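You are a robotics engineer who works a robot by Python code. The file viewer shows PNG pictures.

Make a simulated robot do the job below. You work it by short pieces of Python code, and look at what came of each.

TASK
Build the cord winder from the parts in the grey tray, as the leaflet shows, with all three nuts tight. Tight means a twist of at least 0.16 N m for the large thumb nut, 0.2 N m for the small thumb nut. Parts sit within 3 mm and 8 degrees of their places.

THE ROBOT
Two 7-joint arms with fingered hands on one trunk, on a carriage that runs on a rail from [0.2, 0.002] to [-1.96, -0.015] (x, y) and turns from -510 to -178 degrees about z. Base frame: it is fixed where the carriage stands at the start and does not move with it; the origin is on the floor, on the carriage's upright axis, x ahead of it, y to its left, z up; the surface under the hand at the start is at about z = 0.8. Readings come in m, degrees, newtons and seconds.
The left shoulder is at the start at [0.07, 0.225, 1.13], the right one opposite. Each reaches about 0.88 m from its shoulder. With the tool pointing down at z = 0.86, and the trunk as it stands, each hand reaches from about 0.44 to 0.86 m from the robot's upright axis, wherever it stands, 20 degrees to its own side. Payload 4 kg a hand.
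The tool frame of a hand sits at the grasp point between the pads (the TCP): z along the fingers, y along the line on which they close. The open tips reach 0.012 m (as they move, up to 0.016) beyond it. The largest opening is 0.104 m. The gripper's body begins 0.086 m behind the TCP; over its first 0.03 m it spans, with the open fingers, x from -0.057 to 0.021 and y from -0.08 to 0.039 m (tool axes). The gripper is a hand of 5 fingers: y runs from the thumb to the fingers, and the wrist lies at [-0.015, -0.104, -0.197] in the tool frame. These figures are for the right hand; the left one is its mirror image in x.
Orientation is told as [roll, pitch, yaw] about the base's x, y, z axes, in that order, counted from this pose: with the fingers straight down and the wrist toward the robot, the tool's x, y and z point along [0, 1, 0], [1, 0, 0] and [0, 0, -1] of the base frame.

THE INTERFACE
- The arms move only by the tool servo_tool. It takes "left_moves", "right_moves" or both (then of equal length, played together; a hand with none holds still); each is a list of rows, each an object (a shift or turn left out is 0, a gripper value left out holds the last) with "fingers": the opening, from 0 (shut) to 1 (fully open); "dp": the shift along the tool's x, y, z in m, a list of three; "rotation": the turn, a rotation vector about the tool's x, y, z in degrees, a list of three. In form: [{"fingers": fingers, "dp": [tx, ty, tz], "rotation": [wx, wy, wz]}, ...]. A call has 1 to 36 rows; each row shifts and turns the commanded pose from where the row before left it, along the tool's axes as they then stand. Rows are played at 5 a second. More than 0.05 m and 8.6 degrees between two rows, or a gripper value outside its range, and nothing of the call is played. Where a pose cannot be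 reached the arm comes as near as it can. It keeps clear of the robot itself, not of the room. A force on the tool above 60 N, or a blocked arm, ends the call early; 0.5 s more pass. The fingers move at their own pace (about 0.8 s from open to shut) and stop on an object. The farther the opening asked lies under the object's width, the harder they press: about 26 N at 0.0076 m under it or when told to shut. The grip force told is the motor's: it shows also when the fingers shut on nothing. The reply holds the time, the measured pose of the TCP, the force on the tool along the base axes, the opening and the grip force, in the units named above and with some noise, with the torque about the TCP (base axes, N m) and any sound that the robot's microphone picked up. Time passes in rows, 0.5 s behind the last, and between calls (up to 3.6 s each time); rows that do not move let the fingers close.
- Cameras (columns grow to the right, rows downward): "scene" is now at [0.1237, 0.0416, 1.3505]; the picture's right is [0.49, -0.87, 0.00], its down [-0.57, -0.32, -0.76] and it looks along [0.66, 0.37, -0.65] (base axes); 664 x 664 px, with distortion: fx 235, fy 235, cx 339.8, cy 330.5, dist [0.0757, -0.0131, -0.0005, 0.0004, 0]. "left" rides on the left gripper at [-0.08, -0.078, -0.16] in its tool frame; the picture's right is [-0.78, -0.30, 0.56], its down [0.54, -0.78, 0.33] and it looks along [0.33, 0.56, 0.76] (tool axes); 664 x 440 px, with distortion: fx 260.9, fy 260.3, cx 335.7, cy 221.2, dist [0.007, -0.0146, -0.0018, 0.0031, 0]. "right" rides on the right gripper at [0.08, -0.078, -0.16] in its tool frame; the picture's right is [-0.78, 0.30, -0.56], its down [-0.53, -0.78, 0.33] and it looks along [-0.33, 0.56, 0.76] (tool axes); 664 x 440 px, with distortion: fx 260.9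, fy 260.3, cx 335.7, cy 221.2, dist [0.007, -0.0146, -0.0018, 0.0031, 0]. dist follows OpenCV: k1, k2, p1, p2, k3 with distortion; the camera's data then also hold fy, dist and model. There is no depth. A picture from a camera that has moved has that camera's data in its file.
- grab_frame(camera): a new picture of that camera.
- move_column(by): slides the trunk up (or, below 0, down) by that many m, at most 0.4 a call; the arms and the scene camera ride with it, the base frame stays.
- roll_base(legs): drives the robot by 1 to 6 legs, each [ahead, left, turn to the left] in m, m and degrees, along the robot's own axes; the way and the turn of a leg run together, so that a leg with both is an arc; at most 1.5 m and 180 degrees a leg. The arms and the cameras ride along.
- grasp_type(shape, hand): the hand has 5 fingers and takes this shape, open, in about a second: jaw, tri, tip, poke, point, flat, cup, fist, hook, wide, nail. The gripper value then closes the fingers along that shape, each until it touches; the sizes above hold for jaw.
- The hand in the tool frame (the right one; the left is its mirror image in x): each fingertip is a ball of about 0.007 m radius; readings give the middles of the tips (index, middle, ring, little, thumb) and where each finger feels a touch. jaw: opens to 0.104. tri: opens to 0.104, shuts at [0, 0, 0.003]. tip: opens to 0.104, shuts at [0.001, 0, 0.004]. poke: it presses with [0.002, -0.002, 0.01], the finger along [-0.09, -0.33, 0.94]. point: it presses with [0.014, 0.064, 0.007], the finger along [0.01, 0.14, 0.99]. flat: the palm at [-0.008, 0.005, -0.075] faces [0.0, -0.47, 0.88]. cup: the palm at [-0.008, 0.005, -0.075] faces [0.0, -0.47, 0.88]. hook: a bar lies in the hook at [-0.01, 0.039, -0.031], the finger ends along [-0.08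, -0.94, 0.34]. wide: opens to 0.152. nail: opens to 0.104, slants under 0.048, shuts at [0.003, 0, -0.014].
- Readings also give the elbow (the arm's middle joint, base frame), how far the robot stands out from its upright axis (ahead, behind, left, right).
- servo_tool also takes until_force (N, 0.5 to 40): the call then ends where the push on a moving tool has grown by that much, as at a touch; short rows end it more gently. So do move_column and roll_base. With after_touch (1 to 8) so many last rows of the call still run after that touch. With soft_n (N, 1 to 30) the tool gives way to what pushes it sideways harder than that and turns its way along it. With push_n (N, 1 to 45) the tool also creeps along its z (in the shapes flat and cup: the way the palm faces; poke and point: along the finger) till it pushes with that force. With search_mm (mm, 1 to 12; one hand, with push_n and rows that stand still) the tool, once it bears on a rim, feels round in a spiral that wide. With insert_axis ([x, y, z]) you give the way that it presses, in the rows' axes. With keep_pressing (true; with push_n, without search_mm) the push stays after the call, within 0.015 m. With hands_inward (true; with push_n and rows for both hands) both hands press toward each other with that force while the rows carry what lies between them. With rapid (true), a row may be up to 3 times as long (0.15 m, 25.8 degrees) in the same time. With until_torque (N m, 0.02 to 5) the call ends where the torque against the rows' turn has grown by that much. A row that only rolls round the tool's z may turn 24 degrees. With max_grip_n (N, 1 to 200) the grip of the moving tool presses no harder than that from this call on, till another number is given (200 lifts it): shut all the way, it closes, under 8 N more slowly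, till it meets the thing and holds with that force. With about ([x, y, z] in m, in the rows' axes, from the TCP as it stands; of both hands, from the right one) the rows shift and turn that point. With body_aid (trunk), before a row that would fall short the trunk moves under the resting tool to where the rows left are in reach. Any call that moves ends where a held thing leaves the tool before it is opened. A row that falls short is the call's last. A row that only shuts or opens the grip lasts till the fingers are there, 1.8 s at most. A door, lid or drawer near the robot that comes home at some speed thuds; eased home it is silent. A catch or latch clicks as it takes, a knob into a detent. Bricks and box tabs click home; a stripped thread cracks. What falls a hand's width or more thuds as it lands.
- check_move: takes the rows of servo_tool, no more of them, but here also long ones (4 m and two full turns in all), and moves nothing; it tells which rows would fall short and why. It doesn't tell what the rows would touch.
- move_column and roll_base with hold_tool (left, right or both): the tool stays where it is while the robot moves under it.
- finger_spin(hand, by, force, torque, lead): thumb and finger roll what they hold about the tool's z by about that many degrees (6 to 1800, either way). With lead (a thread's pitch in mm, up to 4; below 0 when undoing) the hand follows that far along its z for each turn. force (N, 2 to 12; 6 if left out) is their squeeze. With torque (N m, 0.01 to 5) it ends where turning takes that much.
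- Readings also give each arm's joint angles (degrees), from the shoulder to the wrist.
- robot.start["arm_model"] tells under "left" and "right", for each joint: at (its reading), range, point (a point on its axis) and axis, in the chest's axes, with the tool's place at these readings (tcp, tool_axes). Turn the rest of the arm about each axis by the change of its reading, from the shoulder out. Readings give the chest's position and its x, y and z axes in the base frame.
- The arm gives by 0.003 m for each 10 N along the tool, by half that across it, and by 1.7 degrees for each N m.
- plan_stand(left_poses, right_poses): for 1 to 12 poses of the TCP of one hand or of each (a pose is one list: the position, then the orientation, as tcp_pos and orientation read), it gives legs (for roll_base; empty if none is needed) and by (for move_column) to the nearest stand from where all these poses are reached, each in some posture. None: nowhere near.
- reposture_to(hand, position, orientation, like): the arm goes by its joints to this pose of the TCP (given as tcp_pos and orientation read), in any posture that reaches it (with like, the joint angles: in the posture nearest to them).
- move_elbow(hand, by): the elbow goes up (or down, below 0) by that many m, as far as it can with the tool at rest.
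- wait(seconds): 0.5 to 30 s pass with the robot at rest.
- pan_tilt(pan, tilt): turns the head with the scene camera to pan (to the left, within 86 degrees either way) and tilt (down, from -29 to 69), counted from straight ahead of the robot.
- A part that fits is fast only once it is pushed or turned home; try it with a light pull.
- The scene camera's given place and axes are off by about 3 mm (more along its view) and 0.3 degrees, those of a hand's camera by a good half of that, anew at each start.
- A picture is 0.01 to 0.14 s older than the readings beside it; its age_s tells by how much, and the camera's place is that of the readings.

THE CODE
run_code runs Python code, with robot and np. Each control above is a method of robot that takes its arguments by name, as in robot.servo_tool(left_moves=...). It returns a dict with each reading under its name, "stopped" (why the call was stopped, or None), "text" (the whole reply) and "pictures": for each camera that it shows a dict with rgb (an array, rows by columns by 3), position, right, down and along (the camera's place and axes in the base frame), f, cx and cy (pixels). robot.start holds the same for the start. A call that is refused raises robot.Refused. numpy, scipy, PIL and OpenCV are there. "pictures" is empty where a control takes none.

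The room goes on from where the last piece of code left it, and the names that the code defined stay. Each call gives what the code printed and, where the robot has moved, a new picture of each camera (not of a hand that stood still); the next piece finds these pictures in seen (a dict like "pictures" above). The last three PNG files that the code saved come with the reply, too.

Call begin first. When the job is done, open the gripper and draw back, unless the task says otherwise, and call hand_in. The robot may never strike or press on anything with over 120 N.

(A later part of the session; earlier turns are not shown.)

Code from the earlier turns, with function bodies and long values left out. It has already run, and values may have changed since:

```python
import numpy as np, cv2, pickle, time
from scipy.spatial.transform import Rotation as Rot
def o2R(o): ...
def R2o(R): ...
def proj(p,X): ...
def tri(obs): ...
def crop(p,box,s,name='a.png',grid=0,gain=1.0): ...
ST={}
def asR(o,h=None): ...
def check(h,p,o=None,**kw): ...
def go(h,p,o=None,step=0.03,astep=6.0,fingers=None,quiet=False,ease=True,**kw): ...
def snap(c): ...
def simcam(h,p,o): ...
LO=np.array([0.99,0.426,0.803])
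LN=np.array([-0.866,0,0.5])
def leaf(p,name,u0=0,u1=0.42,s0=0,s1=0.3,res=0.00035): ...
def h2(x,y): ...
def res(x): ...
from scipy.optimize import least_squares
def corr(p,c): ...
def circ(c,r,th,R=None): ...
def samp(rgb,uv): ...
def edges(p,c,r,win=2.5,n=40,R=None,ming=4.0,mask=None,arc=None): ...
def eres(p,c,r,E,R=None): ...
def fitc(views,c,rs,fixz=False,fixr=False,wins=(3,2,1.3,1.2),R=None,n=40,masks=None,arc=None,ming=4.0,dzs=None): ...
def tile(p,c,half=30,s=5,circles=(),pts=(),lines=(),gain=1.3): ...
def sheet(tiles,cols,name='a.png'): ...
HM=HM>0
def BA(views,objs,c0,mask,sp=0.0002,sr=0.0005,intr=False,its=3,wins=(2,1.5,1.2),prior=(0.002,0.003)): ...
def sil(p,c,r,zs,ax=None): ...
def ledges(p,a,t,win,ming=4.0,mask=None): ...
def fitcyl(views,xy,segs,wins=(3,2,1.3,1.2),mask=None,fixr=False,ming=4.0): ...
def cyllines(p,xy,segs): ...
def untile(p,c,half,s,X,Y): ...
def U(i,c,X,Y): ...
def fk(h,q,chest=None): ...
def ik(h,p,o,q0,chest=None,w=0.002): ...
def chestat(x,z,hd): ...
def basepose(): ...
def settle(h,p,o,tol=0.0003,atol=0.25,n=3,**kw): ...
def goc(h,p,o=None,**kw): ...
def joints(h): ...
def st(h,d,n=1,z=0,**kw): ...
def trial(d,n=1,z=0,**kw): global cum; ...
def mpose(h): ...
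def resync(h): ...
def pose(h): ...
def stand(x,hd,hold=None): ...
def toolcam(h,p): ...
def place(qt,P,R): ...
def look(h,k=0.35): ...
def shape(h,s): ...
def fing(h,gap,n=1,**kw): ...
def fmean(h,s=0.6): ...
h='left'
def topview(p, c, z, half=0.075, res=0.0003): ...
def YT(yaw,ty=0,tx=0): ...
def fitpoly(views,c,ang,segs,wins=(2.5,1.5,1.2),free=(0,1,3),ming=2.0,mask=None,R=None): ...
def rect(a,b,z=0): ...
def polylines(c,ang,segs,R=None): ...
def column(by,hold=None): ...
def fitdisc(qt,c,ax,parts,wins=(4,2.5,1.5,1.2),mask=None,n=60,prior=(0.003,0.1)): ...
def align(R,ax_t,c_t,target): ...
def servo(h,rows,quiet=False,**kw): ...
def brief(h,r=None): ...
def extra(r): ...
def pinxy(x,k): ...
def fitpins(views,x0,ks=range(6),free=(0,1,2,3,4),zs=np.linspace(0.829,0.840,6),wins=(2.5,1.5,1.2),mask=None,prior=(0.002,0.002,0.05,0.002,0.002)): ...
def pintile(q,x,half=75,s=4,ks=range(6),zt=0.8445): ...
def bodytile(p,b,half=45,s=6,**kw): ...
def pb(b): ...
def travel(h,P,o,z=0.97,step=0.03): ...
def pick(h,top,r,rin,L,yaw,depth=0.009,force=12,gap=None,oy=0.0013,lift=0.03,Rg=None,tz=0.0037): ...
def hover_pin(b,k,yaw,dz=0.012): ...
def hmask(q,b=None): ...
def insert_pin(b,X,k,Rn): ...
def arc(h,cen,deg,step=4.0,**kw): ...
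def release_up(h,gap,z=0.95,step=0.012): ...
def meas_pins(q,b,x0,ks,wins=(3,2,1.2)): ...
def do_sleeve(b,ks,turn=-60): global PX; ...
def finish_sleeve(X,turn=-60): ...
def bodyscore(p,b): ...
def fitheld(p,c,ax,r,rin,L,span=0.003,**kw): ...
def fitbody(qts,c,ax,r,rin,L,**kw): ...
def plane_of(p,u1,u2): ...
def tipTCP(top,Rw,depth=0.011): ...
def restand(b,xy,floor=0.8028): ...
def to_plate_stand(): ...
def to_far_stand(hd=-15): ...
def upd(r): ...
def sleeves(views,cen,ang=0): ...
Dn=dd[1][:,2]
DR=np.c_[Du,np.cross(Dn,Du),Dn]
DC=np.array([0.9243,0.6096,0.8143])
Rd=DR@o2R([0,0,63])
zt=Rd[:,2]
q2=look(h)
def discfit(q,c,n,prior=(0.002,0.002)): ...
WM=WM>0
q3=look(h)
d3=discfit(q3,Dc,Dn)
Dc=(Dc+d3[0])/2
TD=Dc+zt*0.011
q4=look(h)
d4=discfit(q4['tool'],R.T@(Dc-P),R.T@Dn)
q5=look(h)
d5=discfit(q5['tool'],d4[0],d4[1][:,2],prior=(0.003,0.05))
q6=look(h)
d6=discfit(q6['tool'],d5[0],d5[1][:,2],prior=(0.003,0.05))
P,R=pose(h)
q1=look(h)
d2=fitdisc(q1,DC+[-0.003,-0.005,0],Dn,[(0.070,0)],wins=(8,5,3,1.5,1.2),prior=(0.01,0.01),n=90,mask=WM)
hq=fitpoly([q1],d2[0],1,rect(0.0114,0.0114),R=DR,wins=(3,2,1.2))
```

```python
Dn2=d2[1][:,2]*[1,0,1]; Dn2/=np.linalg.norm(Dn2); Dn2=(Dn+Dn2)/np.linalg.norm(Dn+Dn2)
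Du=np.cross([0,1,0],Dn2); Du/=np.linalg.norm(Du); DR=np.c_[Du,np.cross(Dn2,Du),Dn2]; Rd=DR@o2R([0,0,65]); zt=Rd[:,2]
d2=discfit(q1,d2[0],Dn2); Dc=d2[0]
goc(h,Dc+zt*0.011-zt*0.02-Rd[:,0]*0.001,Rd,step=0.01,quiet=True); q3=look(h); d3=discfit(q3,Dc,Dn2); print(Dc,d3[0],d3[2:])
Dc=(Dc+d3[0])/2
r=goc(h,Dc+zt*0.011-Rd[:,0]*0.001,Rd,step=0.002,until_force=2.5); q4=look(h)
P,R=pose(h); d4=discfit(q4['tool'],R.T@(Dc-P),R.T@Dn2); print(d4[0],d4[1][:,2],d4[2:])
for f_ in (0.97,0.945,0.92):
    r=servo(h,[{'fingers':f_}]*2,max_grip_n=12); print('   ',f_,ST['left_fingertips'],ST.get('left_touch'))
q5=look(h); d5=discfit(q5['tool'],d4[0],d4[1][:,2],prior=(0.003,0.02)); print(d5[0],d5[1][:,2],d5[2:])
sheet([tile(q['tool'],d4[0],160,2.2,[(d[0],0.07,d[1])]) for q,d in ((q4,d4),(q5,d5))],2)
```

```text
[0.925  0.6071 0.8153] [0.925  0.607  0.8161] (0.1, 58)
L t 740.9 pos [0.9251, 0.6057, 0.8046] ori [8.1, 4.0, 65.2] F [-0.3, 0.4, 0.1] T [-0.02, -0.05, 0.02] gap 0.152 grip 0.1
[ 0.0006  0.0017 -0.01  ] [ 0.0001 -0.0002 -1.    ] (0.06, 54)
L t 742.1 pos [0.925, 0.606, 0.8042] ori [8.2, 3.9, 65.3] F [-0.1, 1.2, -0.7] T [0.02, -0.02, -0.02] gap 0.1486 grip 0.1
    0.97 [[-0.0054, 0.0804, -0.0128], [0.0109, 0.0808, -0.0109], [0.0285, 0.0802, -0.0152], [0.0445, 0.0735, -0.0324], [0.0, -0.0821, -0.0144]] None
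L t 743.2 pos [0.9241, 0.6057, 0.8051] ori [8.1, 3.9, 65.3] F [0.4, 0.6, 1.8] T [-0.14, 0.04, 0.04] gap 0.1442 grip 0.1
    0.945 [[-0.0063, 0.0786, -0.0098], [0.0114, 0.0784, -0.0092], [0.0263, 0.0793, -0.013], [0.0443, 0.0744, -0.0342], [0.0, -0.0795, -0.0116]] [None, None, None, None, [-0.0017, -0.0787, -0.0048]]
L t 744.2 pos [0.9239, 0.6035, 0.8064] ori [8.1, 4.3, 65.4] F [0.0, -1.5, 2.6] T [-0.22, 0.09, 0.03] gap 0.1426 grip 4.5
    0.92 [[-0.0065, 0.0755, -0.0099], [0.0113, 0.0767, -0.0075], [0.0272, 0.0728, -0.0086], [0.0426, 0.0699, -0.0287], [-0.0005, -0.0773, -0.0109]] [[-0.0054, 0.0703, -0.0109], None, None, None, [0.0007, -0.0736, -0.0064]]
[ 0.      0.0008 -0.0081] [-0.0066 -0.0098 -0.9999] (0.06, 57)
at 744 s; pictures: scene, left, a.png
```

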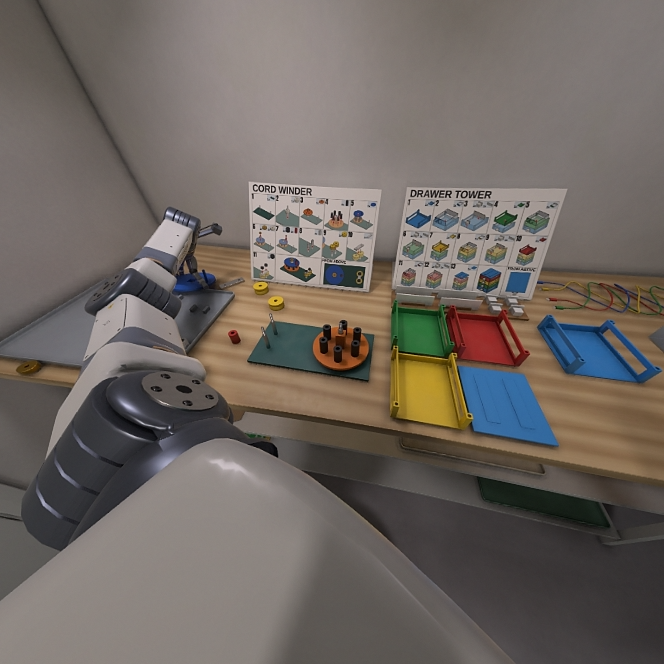

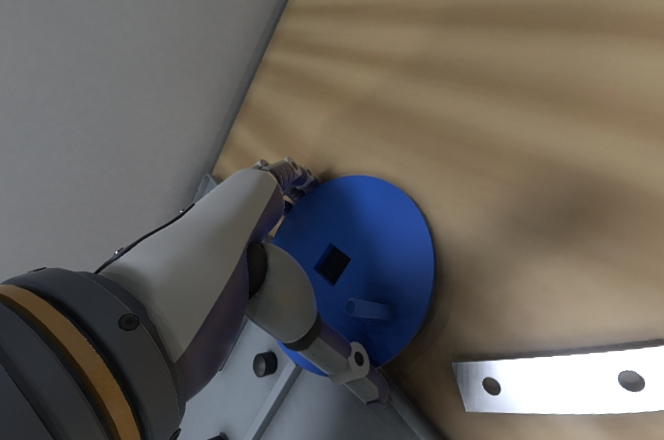

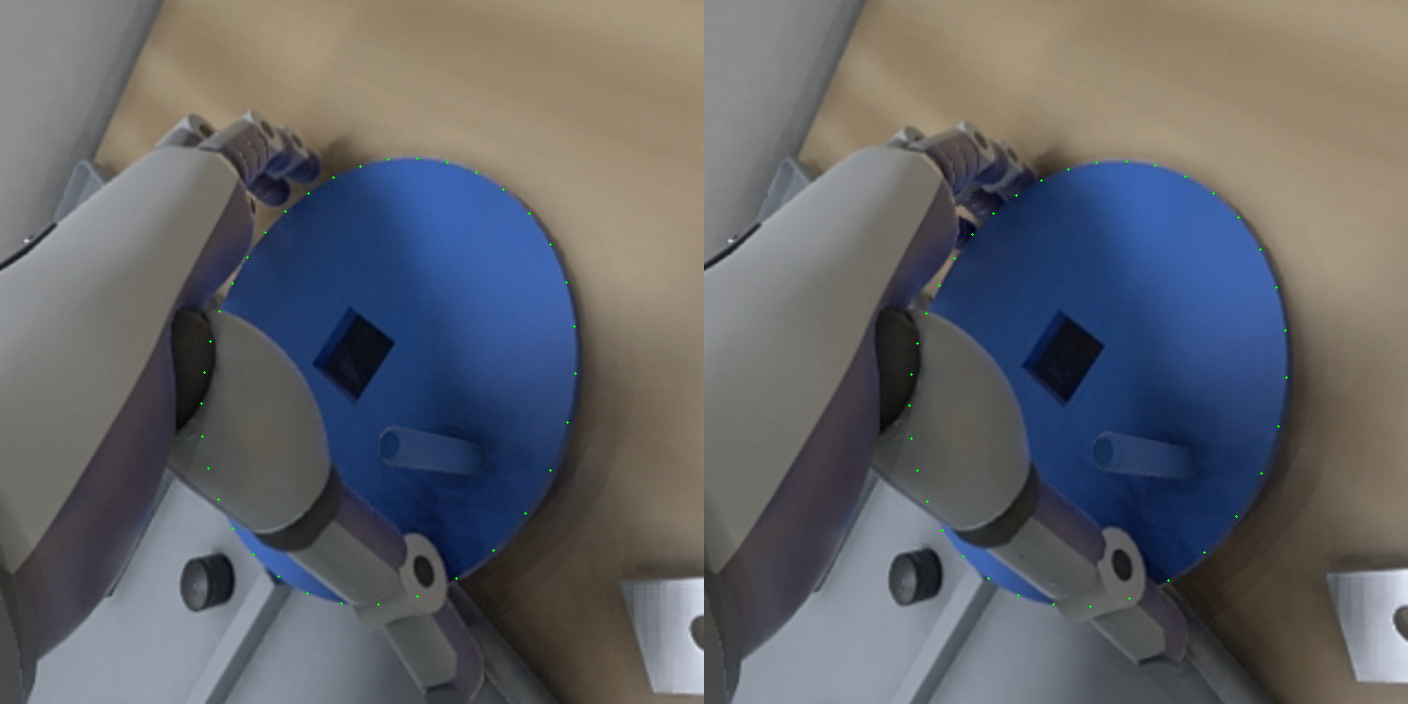

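```python
servo(h,[{'fingers':1.0}]*3); P,R=pose(h); go(h,P-zt*0.04,Rd,step=0.006,quiet=True)
Rd=DR@YT(51,0,-2); zt=Rd[:,2]
goc(h,Dc-zt*0.035,Rd,step=0.01,astep=3); q1=look(h); d2=discfit(q1,Dc,Dn2,prior=(0.003,0.002)); print(d2[0],d2[2:])
Dc=d2[0]
goc(h,Dc-zt*0.010-Rd[:,0]*0.001,Rd,step=0.01,quiet=True); q3=look(h); d3=discfit(q3,Dc,Dn2); print(d3[0],d3[2:])
Dc=(Dc+d3[0])/2
r=goc(h,Dc+zt*0.0135-Rd[:,0]*0.001,Rd,step=0.002,until_force=2.5); q4=look(h); joints(h)
P,R=pose(h); d4=discfit(q4['tool'],R.T@(Dc-P),R.T@Dn2); print(d4[0],d4[1][:,2],d4[2:])
for f_ in (0.97,0.945,0.92):
    r=servo(h,[{'fingers':f_}]*2,max_grip_n=12); print('   ',f_,ST['left_fingertips'],ST.get('left_touch'))
q5=look(h); d5=discfit(q5['tool'],d4[0],d4[1][:,2],prior=(0.003,0.02)); print(d5[0],d5[1][:,2],d5[2:])
sheet([tile(q['tool'],d4[0],160,2.2,[(d[0],0.07,d[1])]) for q,d in ((q4,d4),(q5,d5))],2)
```

```text
L t 745.6 pos [0.9257, 0.6055, 0.8052] ori [8.1, 3.5, 65.3] F [-0.8, 0.5, -0.6] T [0.01, -0.01, 0.04] gap 0.1517 grip 0.0
L t 749.9 pos [0.93, 0.6061, 0.8497] ori [7.3, 3.4, 51.4] F [0.1, 0.1, -0.2] T [-0.01, 0.03, 0.04] gap 0.1517 grip 0.0
[0.924  0.6054 0.8153] (0.08, 62)
[0.9243 0.6055 0.8158] (0.07, 59)
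L t 755.6 pos [0.923, 0.6036, 0.8028] ori [6.8, 3.9, 51.1] F [0.2, -0.7, 1.1] T [-0.06, 0.03, -0.02] gap 0.1509 grip 0.1
   j [13.0, 82.0, -7.1, 45.6, 53.6, -67.2, 41.3] elbow [0.5634, 0.4366, 1.0188] out [0.489, 2.113, 0.984, 1.315]
[ 0.001   0.0017 -0.0124] [-0.0008  0.034  -0.9994] (0.05, 55)
L t 756.5 pos [0.9228, 0.6035, 0.8032] ori [6.9, 3.9, 51.1] F [0.6, -0.9, 2.3] T [-0.05, 0.05, 0.03] gap 0.1473 grip 5.2
    0.97 [[-0.0055, 0.0789, -0.011], [0.0111, 0.0808, -0.0118], [0.027, 0.0758, -0.0108], [0.0448, 0.0721, -0.031], [0.0002, -0.0806, -0.0129]] [[-0.0063, 0.0729, -0.0124], None, None, None, [0.0009, -0.0663, -0.0163]]
L t 757.1 pos [0.923, 0.6038, 0.8038] ori [6.9, 3.9, 51.1] F [0.0, 0.3, 3.8] T [-0.08, 0.05, -0.02] gap 0.1476 grip 4.8
    0.945 [[-0.0055, 0.0789, -0.011], [0.011, 0.0801, -0.0113], [0.027, 0.0748, -0.0104], [0.044, 0.0711, -0.031], [-0.0002, -0.0803, -0.0132]] [[-0.0058, 0.0729, -0.0107], None, None, None, [0.0015, -0.0657, -0.0154]]
L t 757.7 pos [0.923, 0.6038, 0.8038] ori [6.9, 3.9, 51.1] F [-0.1, -0.7, 2.9] T [-0.07, 0.05, 0.0] gap 0.1475 grip 5.6
    0.92 [[-0.0055, 0.0789, -0.011], [0.011, 0.0801, -0.0113], [0.027, 0.0748, -0.0104], [0.044, 0.0711, -0.031], [-0.0002, -0.0803, -0.0132]] [[-0.0061, 0.0728, -0.0104], None, None, None, [0.0013, -0.0659, -0.0151]]
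[ 0.0004  0.0041 -0.0114] [ 0.      0.0326 -0.9995] (0.04, 51)
at 758 s; pictures: scene, left, a.png
```

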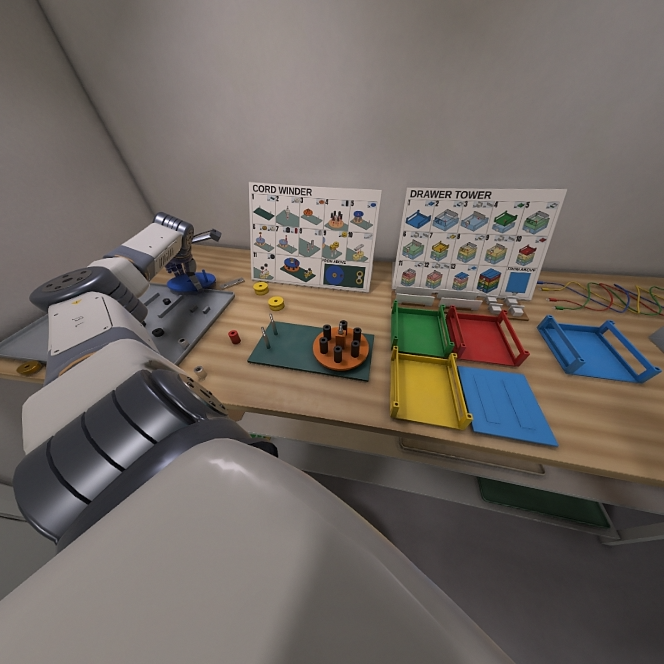

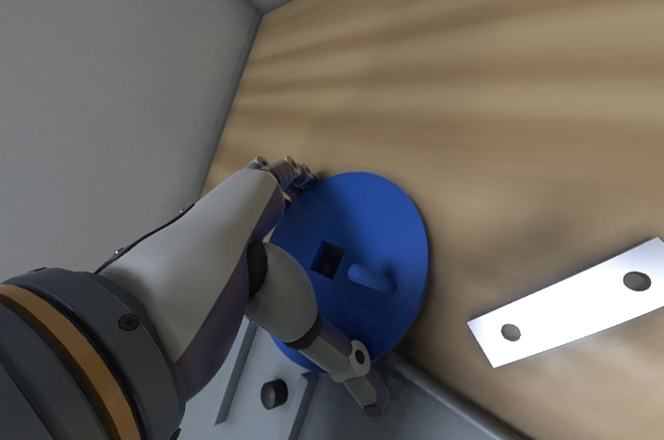

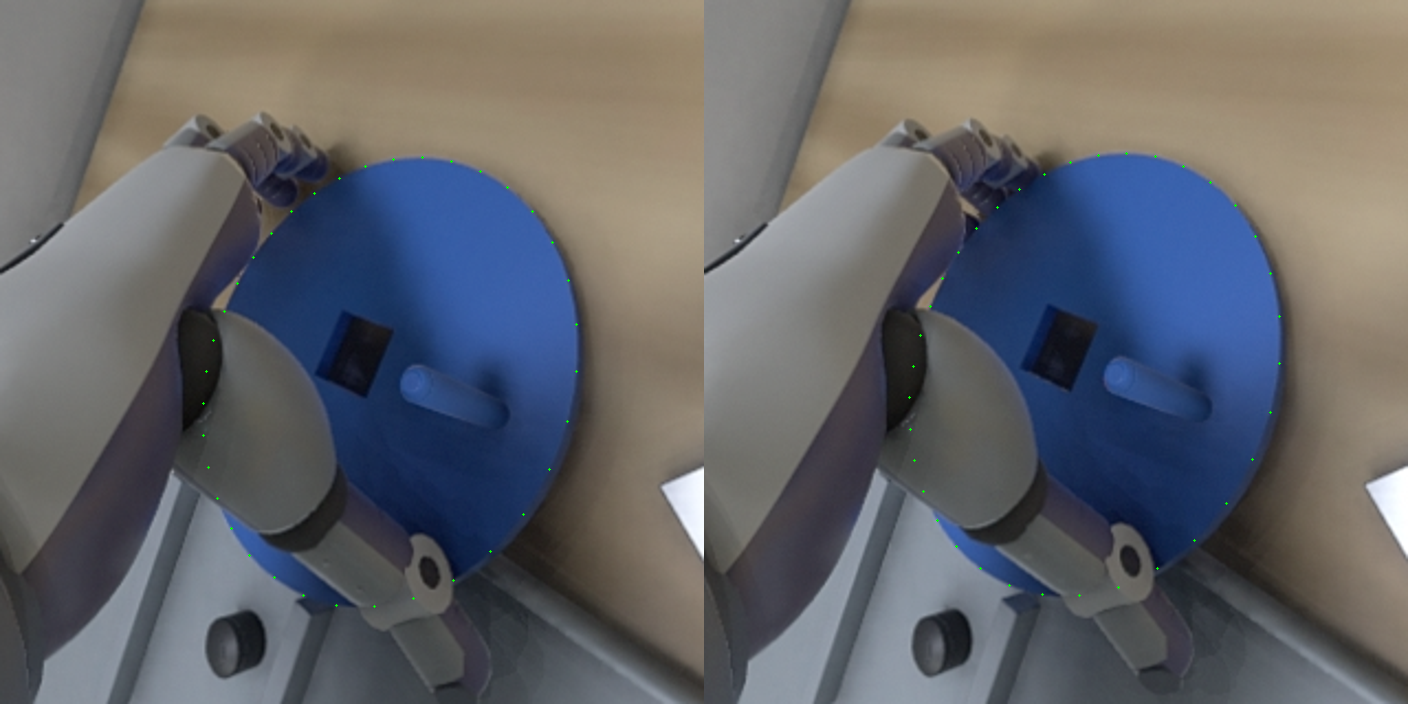

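```python
for i in range(3):
    P,R=pose(h); r=go(h,P-zt*0.003,R,step=0.001,ease=False); print('   ',ST['left_fingertips'],ST.get('left_touch'),fmean(h))
    q6=look(h); d6=discfit(q6['tool'],d5[0],d5[1][:,2],prior=(0.004,0.05)); print(d6[0],d6[1][:,2],d6[2:]); d5=d6
    if r['stopped']: break
sheet([tile(q6['tool'],d4[0],160,2.2,[(d6[0],0.07,d6[1])])],1)
```

```text
L t 758.8 pos [0.9246, 0.6054, 0.8052] ori [6.9, 3.9, 51.1] F [0.0, 1.2, -0.1] T [-0.06, 0.05, 0.05] gap 0.1455 grip 5.2
    [[-0.0056, 0.0781, -0.0098], [0.011, 0.0801, -0.0113], [0.0267, 0.0751, -0.0082], [0.044, 0.0711, -0.031], [0.0, -0.0784, -0.0118]] [[-0.0057, 0.0718, -0.0105], None, None, None, [0.001, -0.067, -0.015]] [ 0.59 -0.12  0.49]
[ 0.0007  0.0028 -0.0096] [ 0.001   0.0323 -0.9995] (0.05, 52)
L t 760.5 pos [0.9231, 0.6047, 0.8076] ori [6.9, 3.9, 51.1] F [0.0, 1.4, 0.0] T [-0.06, 0.03, 0.0] gap 0.1434 grip 5.1
    [[-0.0062, 0.0761, -0.0089], [0.0109, 0.0768, -0.0096], [0.0272, 0.0718, -0.0082], [0.0432, 0.0694, -0.0275], [-0.0004, -0.0788, -0.0116]] [[-0.0052, 0.07, -0.0088], None, [0.0245, 0.0674, -0.0077], None, [0.0012, -0.0688, -0.0112]] [0.19 0.66 0.08]
[ 0.0007  0.0011 -0.0079] [ 0.015   0.0223 -0.9996] (0.06, 58)
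L t 762.2 pos [0.9238, 0.6033, 0.8114] ori [6.9, 3.8, 51.1] F [-0.6, -0.6, 0.7] T [-0.04, 0.01, 0.01] gap 0.1435 grip 4.6
    [[-0.0063, 0.074, -0.0087], [0.0109, 0.0768, -0.0096], [0.0271, 0.0714, -0.0069], [0.0432, 0.0694, -0.0275], [-0.0008, -0.0773, -0.0102]] [[-0.0054, 0.07, -0.0043], None, None, None, [0.0003, -0.0693, -0.0079]] [-0.39 -0.57  1.68]
[ 0.0003  0.0022 -0.0035] [ 0.0007  0.0342 -0.9994] (0.07, 55)
at 763 s; pictures: scene, left, a.png
```

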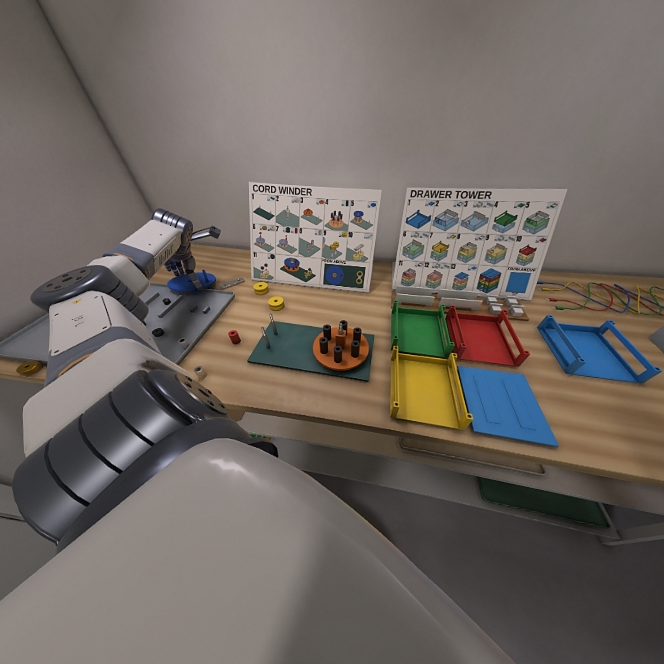

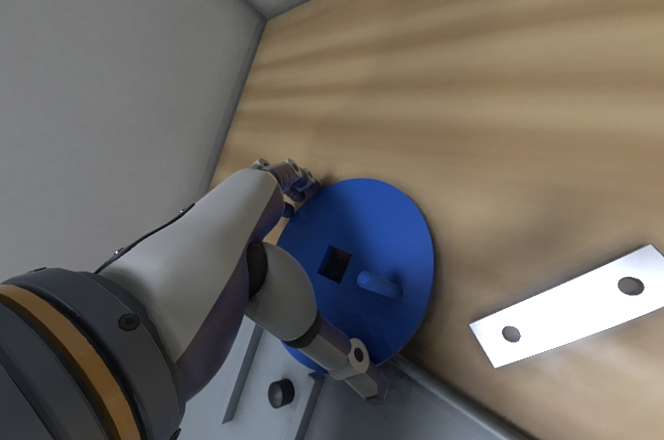

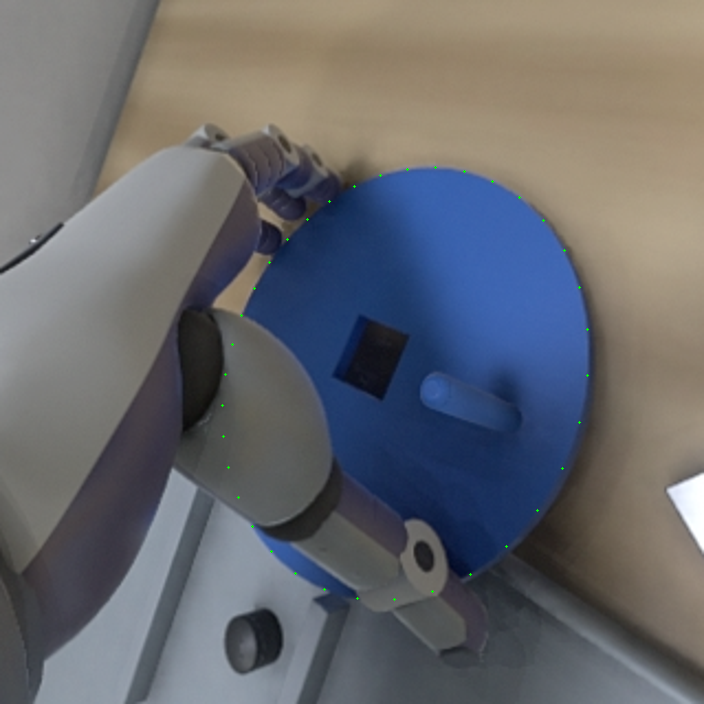

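```python
servo(h,[{'fingers':1.0}]*3); P,R=pose(h); go(h,P-zt*0.06,R,step=0.008,quiet=True)
goc(h,[0.90,0.60,0.93],[0,0,55],step=0.02,quiet=True); shape(h,'tri'); fing(h,0.036,1)
DV2=[]
for P,o in (([0.88,0.62,0.90],[0,0,20]),([0.90,0.60,0.90],[0,0,50]),([0.90,0.59,0.91],YT(85,-6))):
    t=check(h,P,o).split('\n')[0]
    if not t.startswith('every'): print(P,t); continue
    go(h,P,o,step=0.02,quiet=True); servo(h,[{}],quiet=True); DV2.append(look(h)); joints(h)
d2=fitdisc(DV2,Dc,Dn2,[(0.070,0)],wins=(6,4,2.5,1.5,1.2),prior=(0.01,0.05),n=90,mask=HM); print(d2[0],d2[1][:,2],d2[2:])
Dn2=d2[1][:,2]; Du=np.cross([0,1,0],Dn2); Du/=np.linalg.norm(Du); DR=np.c_[Du,np.cross(Dn2,Du),Dn2]; Dc=d2[0]
hq=fitpoly(DV2,Dc,3,rect(0.0114,0.0114),R=DR,wins=(3,2,1.2),mask=HM); print(hq)
def fitcrank(views,c,DR,phi,wins=(3,2,1.2),mask=None,zs=np.linspace(0.006,0.036,10),freeR=False):
    x=np.array([np.radians(phi),0.052]); n=DR[:,2]
    def base(x): return c+DR@[x[1]*np.cos(x[0]),x[1]*np.sin(x[0]),0]
    for w in wins:
        E=[]
        for p in views:
            a=proj(p,sil(p,base(x),0.004,zs,n)); t=proj(p,sil(p,base(x),0.004,zs+1e-4,n))-a; t/=np.linalg.norm(t,axis=1)[:,None]; E.append((p,ledges(p,a,t,w,1.5,mask)))
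        def f(x): return np.concatenate([(np.sum((proj(p,sil(p,base(x),0.004,zs,n))-e)*nr,1)*np.sqrt(np.minimum(g,8)/8))[ok] for p,(ok,e,nr,g) in E]+[[(x[1]-0.052)*(100 if freeR else 1e5)]])
        s=least_squares(f,x,loss='soft_l1',f_scale=0.25,x_scale=[0.01,0.001]); x=s.x
    return float(np.degrees(x[0])),x[1],base(x),float(np.median(np.abs(s.fun)).round(2))
ck=fitcrank(DV2,Dc,DR,hq[1]-90,mask=HM,freeR=True); print(ck)
def cranklines(q,base,n): a=sil(q,base,0.004,[0,0.04],n); return [a[:2],a[2:]]
sheet([tile(q,Dc,110,2.6,[(Dc,0.07,DR),(ck[2]+Dn2*0.041,0.003,DR)],lines=polylines(hq[0],hq[1],rect(0.0114,0.0114),DR)+cranklines(q,ck[2],Dn2)) for q in DV2],3)
```

```text
L t 764.9 pos [0.924, 0.6037, 0.8119] ori [6.9, 3.8, 51.1] F [-0.4, 0.5, 0.5] T [0.02, -0.05, -0.02] gap 0.1518 grip 0.0
L t 772.2 pos [0.9007, 0.5994, 0.9285] ori [0.1, 0.1, 55.0] F [0.7, 0.3, 0.0] T [-0.01, 0.01, 0.01] gap 0.0358 grip 0.0
   j [47.9, 108.5, -65.3, 58.0, 107.3, -46.4, 2.1] elbow [0.4835, 0.4756, 1.1275] out [0.489, 2.113, 0.935, 1.315]
   j [29.9, 106.6, -48.6, 63.4, 82.1, -55.1, 52.1] elbow [0.5133, 0.4626, 1.1403] out [0.489, 2.113, 0.933, 1.315]
   j [17.0, 101.8, -28.7, 62.1, 68.2, -76.6, 89.9] elbow [0.5392, 0.4541, 1.1246] out [0.489, 2.113, 0.915, 1.315]
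[0.9261 0.6053 0.8142] [ 0.1482 -0.0052  0.9889] (0.22, 194)
(array([0.9262, 0.6056, 0.8142]), 2.6191460076529887, 0.31, 99)
(-87.83858502199703, np.float64(0.05237426571259704), array([0.928 , 0.553 , 0.8136]), 0.11)
at 779 s; pictures: scene, left, a.png
```

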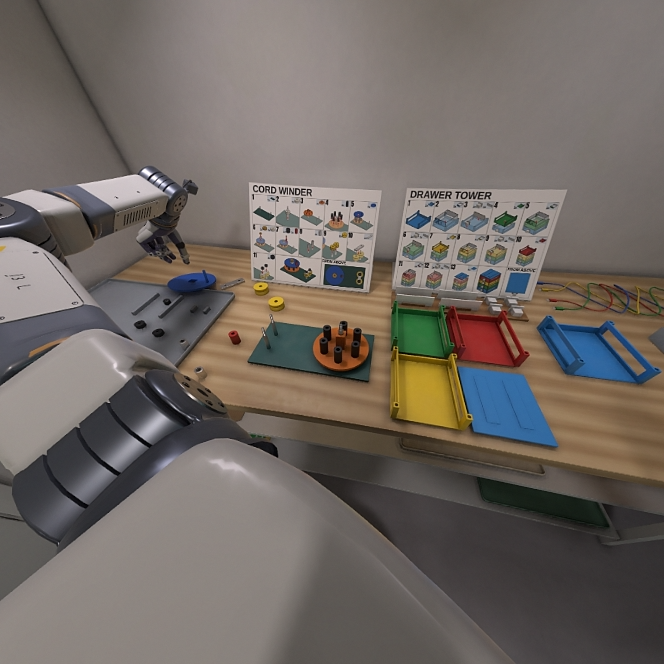

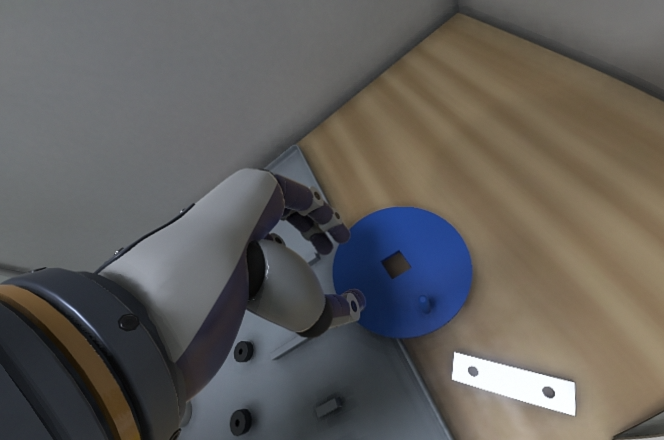

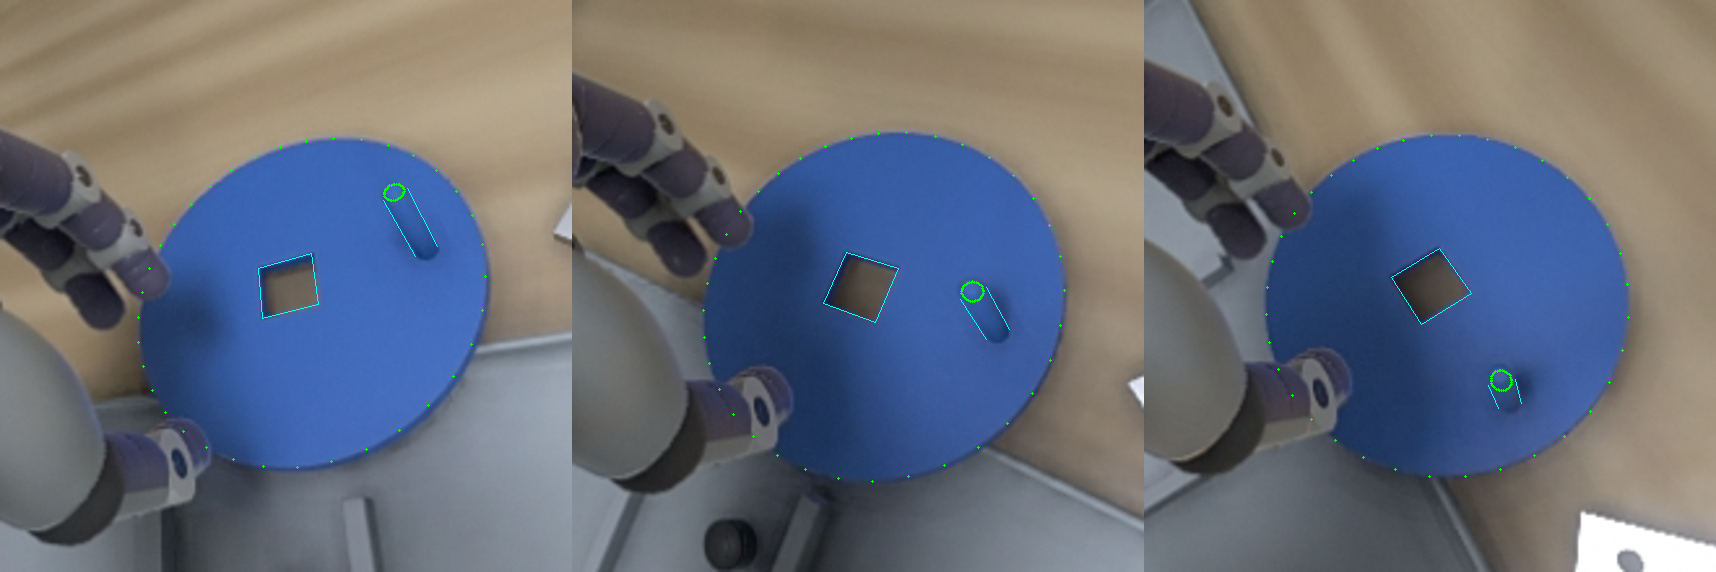

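```python
phi=ck[0]; er=DR@[np.cos(np.radians(phi)),np.sin(np.radians(phi)),0]
Rp=DR@YT(phi+180,-10,-22)
def gripTCP(Dc): return Dc+er*0.0605+Dn2*0.004-Rp@[0,0,0.0035]
TP=gripTCP(Dc); cam=TP+Rp@[-0.08,-0.078,-0.16]; print(TP,R2o(Rp),'cam',cam,'to leaflet plane',np.dot(cam-LO,LN),'wrist',TP+Rp@[0.015,-0.104,-0.197])
print(check(h,TP+Dn2*0.07,Rp).split('\n')[0]); print(check(h,TP,Rp).split('\n')[0])
fing(h,0.029,1)
goc(h,TP+Dn2*0.075+[-0.01,0,0],Rp,step=0.012,astep=3,until_force=4); joints(h); q1=look(h)
d3=fitdisc(q1,Dc,Dn2,[(0.070,0)],prior=(0.002,0.002),n=90,mask=HM); print(d3[0],d3[2:])
sheet([tile(q1,Dc,130,3,[(d3[0],0.07,DR),(d3[0]+er*0.052+Dn2*0.041,0.003,DR)],lines=cranklines(q1,d3[0]+er*0.052,Dn2))],1)
crop(snap('scene'),(160,170,300,310),6,'b.png',gain=1.4)
```

```text
[0.9288 0.5435 0.8207] [ -1.6208 -22.6077  92.7005] cam [1.0105 0.4128 0.9405] to leaflet plane 0.05098513012347802 wrist [0.9164 0.3712 0.9622]
every row is in reach
every row is in reach
L t 780.5 pos [0.9002, 0.5897, 0.9112] ori [-6.0, -0.3, 85.0] F [-0.3, -0.3, 0.6] T [-0.03, -0.02, 0.0] gap 0.028 grip 0.1
L t 783.5 pos [0.9311, 0.5421, 0.8948] ori [-1.7, -22.8, 92.9] F [0.2, 0.3, -0.5] T [0.02, 0.02, 0.02] gap 0.0287 grip 0.1
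   j [-42.9, 110.9, 10.6, 62.2, 62.1, -85.6, 113.6] elbow [0.615, 0.3846, 1.1416] out [0.491, 2.113, 0.872, 1.315]
[0.9266 0.6075 0.8147] (0.08, 58)
at 784 s; pictures: scene, left, a.png, b.png
```

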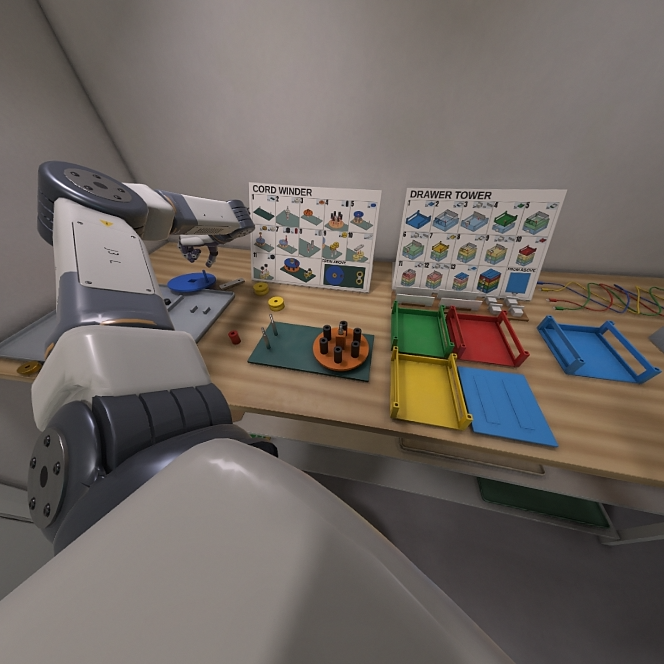

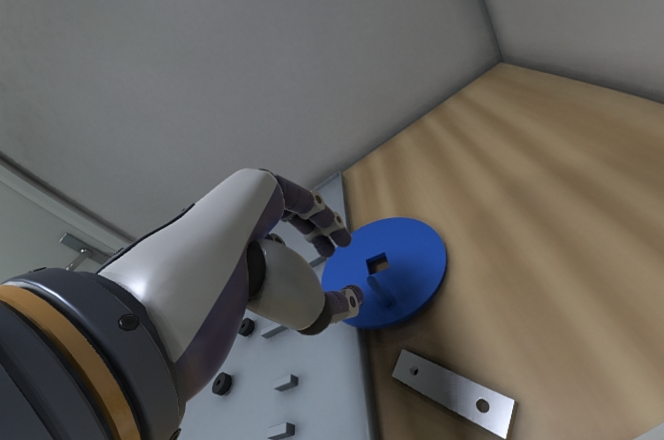

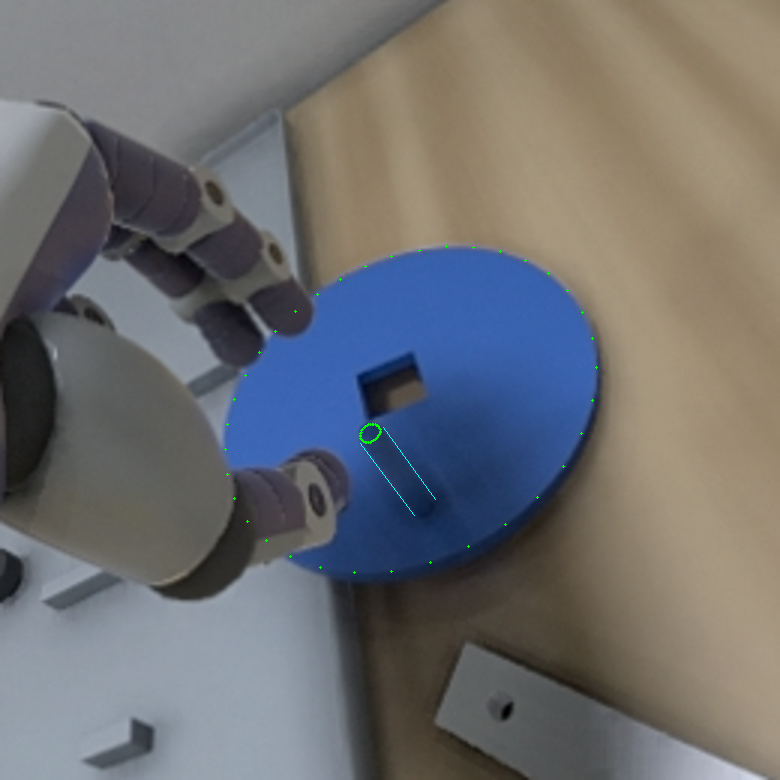

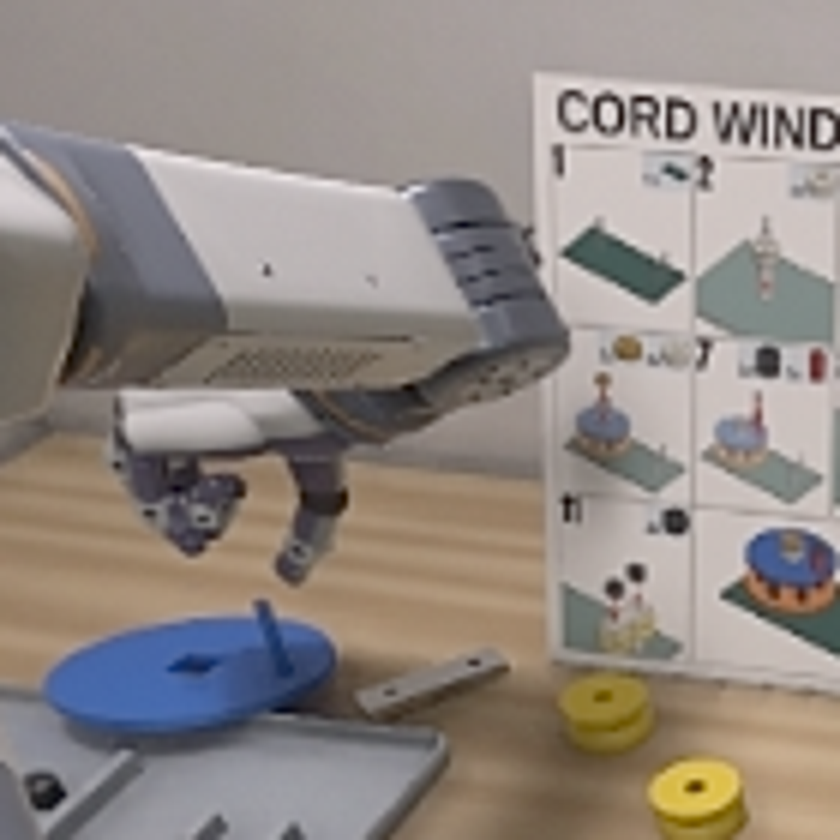

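```python
Dc2=np.array([0.9264,0.6063,0.8145]); TP=gripTCP(Dc2)
r=goc(h,TP+Dn2*0.03,Rp,step=0.008,until_force=2.5); q2=look(h)
d3=fitdisc(q2,Dc2,Dn2,[(0.070,0)],prior=(0.001,0.002),n=90,mask=HM); print(d3[0],d3[2:])
assert not r['stopped']
Dc2=(Dc2+d3[0])/2; TP=gripTCP(Dc2)
r=goc(h,TP,Rp,step=0.003,until_force=2); q3=look(h); joints(h); print(ST['left_fingertips'],ST.get('left_touch'))
P,R=pose(h); d4=fitdisc(q3['tool'],R.T@(Dc2-P),R.T@Dn2,[(0.070,0)],prior=(0.001,0.002),n=90,mask=HM); print(R.T@(Dc2-P),d4[0],d4[1][:,2],d4[2:])
sheet([tile(q,Dc2+er*0.04,90,3.5,[(d3[0],0.07,DR),(d3[0]+er*0.052+Dn2*0.041,0.003,DR)],lines=cranklines(q,d3[0]+er*0.052,Dn2)) for q in (q2,q3)],2)
```

```text
L t 786.0 pos [0.9329, 0.5437, 0.851] ori [-1.8, -22.7, 92.8] F [0.9, -0.1, -0.1] T [0.01, 0.0, 0.0] gap 0.0287 grip 0.1
[0.9265 0.6074 0.8143] (0.09, 51)
L t 789.4 pos [0.9313, 0.544, 0.8222] ori [-1.8, -22.7, 92.8] F [1.5, 0.0, 0.9] T [0.04, 0.02, -0.04] gap 0.029 grip 0.1
   j [-58.8, 112.1, 14.8, 59.2, 66.3, -78.4, 120.4] elbow [0.6351, 0.3659, 1.1161] out [0.494, 2.113, 0.873, 1.315]
[[-0.0102, 0.0221, 0.0036], [0.0083, 0.0226, 0.0043], [0.0251, -0.0075, -0.0557], [0.0359, -0.0081, -0.0617], [-0.0002, -0.0217, 0.003]] [None, [0.0129, 0.0216, 0.0124], None, None, None]
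[0.0012 0.0548 0.0302] [0.0013 0.0555 0.0311] [-0.1815  0.372  -0.9103] (0.07, 51)
at 789 s; pictures: scene, left, a.png
```

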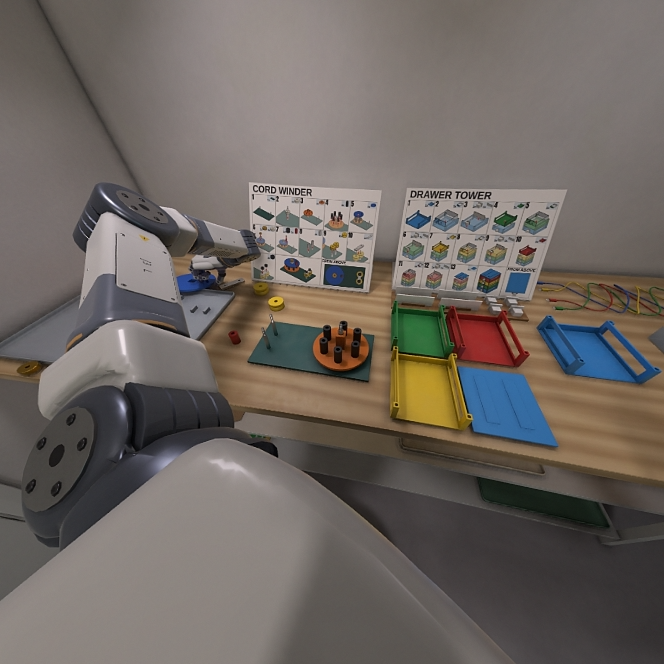

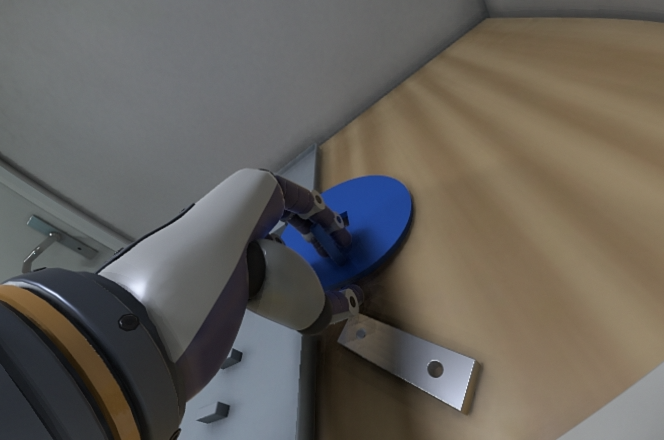

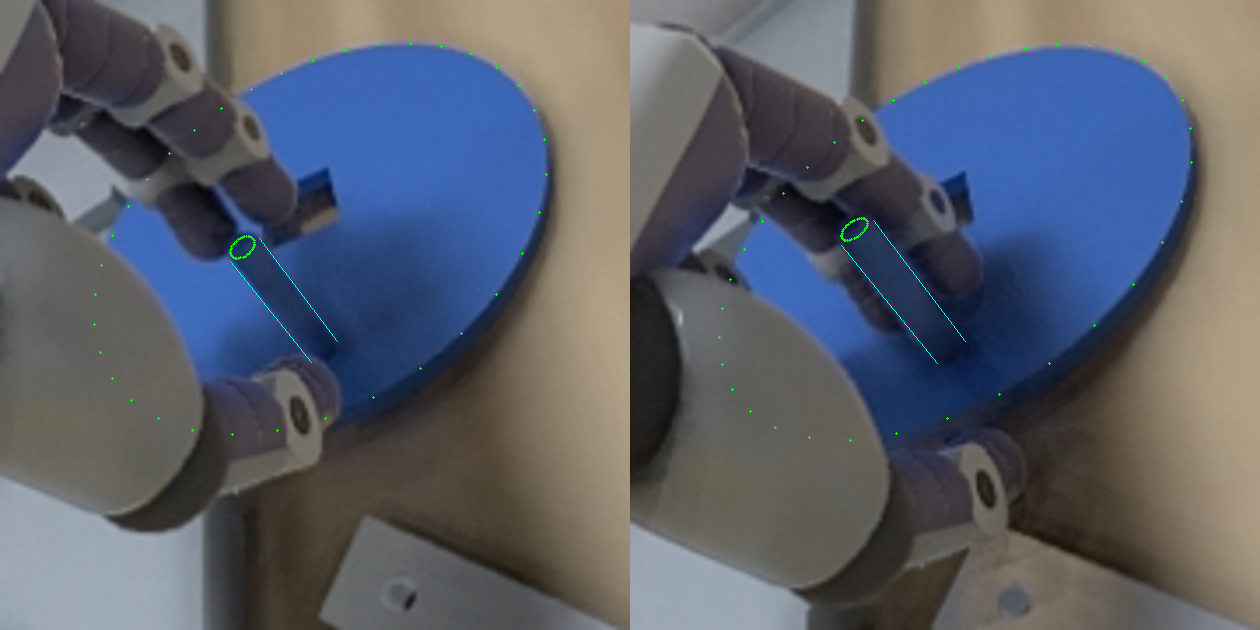

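```python
servo(h,[{'rotation':[-1.5,0,0]}]*2+[{}],about=[0,-0.018,0.003]); print(ST.get('left_touch'))
for g in (0.022,0.016,0.0):
    fing(h,g,2,max_grip_n=10); print('   ',ST['left_fingertips'],ST.get('left_touch'))
def heldisc(d,prior=(0.003,0.05),wins=(5,3,1.5,1.2)):
    q=look(h); d=fitdisc(q['tool'],d[0],d[1][:,2],[(0.070,0)],prior=prior,n=120,mask=TM,wins=wins); n=q['Rt']@d[1][:,2]
    print('  disc tool',d[0],d[1][:,2],d[2:],'base',q['tcp']+q['Rt']@d[0],'tilt',np.degrees(np.arcsin(n[:2])).round(2)); return q,d
TM=np.zeros((440,664),np.uint8); cv2.fillPoly(TM,[np.array([(0,275),(85,262),(190,195),(240,163),(280,166),(330,195),(358,240),(357,262),(368,285),(364,310),(330,330),(300,335),(250,320),(190,410),(190,440),(0,440)])],1); TM=TM>0
Ra=Rot.from_euler('x',3,degrees=True).as_matrix(); a0=np.array([0,-0.018,0.003])
q4,d5=heldisc((a0+Ra@(d4[0]-a0),Ra@d4[1]))
P,R=pose(h); r=go(h,P+[0,0,0.012],R,step=0.002); print(ST['left_fingertips'],ST.get('left_touch'),fmean(h))
q5,d6=heldisc(d5,prior=(0.005,0.1),wins=(8,5,3,1.5,1.2))
sheet([tile(q['tool'],d5[0]*0.6,90,3.5,[(d[0],0.07,d[1])]) for q,d in ((q4,d5),(q5,d6))],2)
crop(snap('scene'),(160,200,300,310),6,'b.png',gain=1.4)
```

```text
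L t 790.1 pos [0.9284, 0.5439, 0.8225] ori [-1.2, -25.4, 92.5] F [0.2, -1.0, 0.0] T [0.02, -0.01, 0.05] gap 0.0287 grip 0.1
None
L t 791.5 pos [0.9296, 0.5433, 0.8236] ori [-1.2, -25.3, 92.5] F [1.0, -0.4, 2.2] T [-0.05, 0.05, -0.03] gap 0.0216 grip 3.0
    [[-0.0088, 0.0163, 0.0037], [0.0094, 0.0163, 0.0035], [0.0251, -0.0071, -0.0635], [0.0353, -0.0068, -0.0693], [-0.0002, -0.0176, 0.0019]] [[-0.0079, 0.0233, -0.0253], [0.0131, 0.0141, 0.0107], None, None, [-0.0009, -0.0121, 0.0052]]
L t 792.5 pos [0.9296, 0.5434, 0.8239] ori [-1.1, -25.5, 92.5] F [0.7, 0.5, 2.3] T [-0.12, 0.13, -0.02] gap 0.0193 grip 9.7
    [[-0.0091, 0.0131, 0.0028], [0.009, 0.0151, 0.0018], [0.0248, -0.0041, -0.0646], [0.0354, -0.0048, -0.0698], [-0.0002, -0.0151, 0.0017]] [[-0.008, 0.0228, -0.0239], [0.0122, 0.0119, 0.0092], None, None, [0.0001, -0.0108, 0.0042]]
L t 793.0 pos [0.9295, 0.5433, 0.8238] ori [-1.1, -25.5, 92.5] F [1.9, 0.5, 1.7] T [-0.04, 0.16, 0.0] gap 0.0193 grip 10.0
    [[-0.0091, 0.0131, 0.0028], [0.0097, 0.0138, 0.0017], [0.0248, -0.0041, -0.0646], [0.0354, -0.0048, -0.0698], [-0.0002, -0.0151, 0.0017]] [[-0.0082, 0.0224, -0.0248], [0.0109, 0.0122, 0.0083], None, None, [-0.0003, -0.0106, 0.0043]]
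  disc tool [0.0027 0.0553 0.0298] [-0.2102  0.3474 -0.9138] (0.06, 64) base [0.9246 0.6068 0.8191] tilt [11.13 -4.21]
L t 795.3 pos [0.9294, 0.5444, 0.8333] ori [-1.3, -25.3, 92.6] F [0.6, 0.2, -1.2] T [-0.03, 0.01, -0.01] gap 0.0162 grip 4.6
[[-0.0082, 0.0127, 0.004], [0.0084, 0.0152, 0.0042], [0.0247, -0.0048, -0.063], [0.037, -0.0056, -0.0693], [-0.0004, -0.0149, 0.0016]] [[-0.0028, 0.0125, 0.0028], [0.003, 0.0148, 0.0034], None, None, [-0.0002, -0.0091, 0.0046]] [-0.52 -0.05 -0.94]
  disc tool [-0.0029  0.0546  0.0363] [-0.006   0.4544 -0.8908] (0.06, 63) base [0.9305 0.6091 0.8248] tilt [-1.    1.56]
at 796 s; pictures: scene, left, a.png, b.png
```

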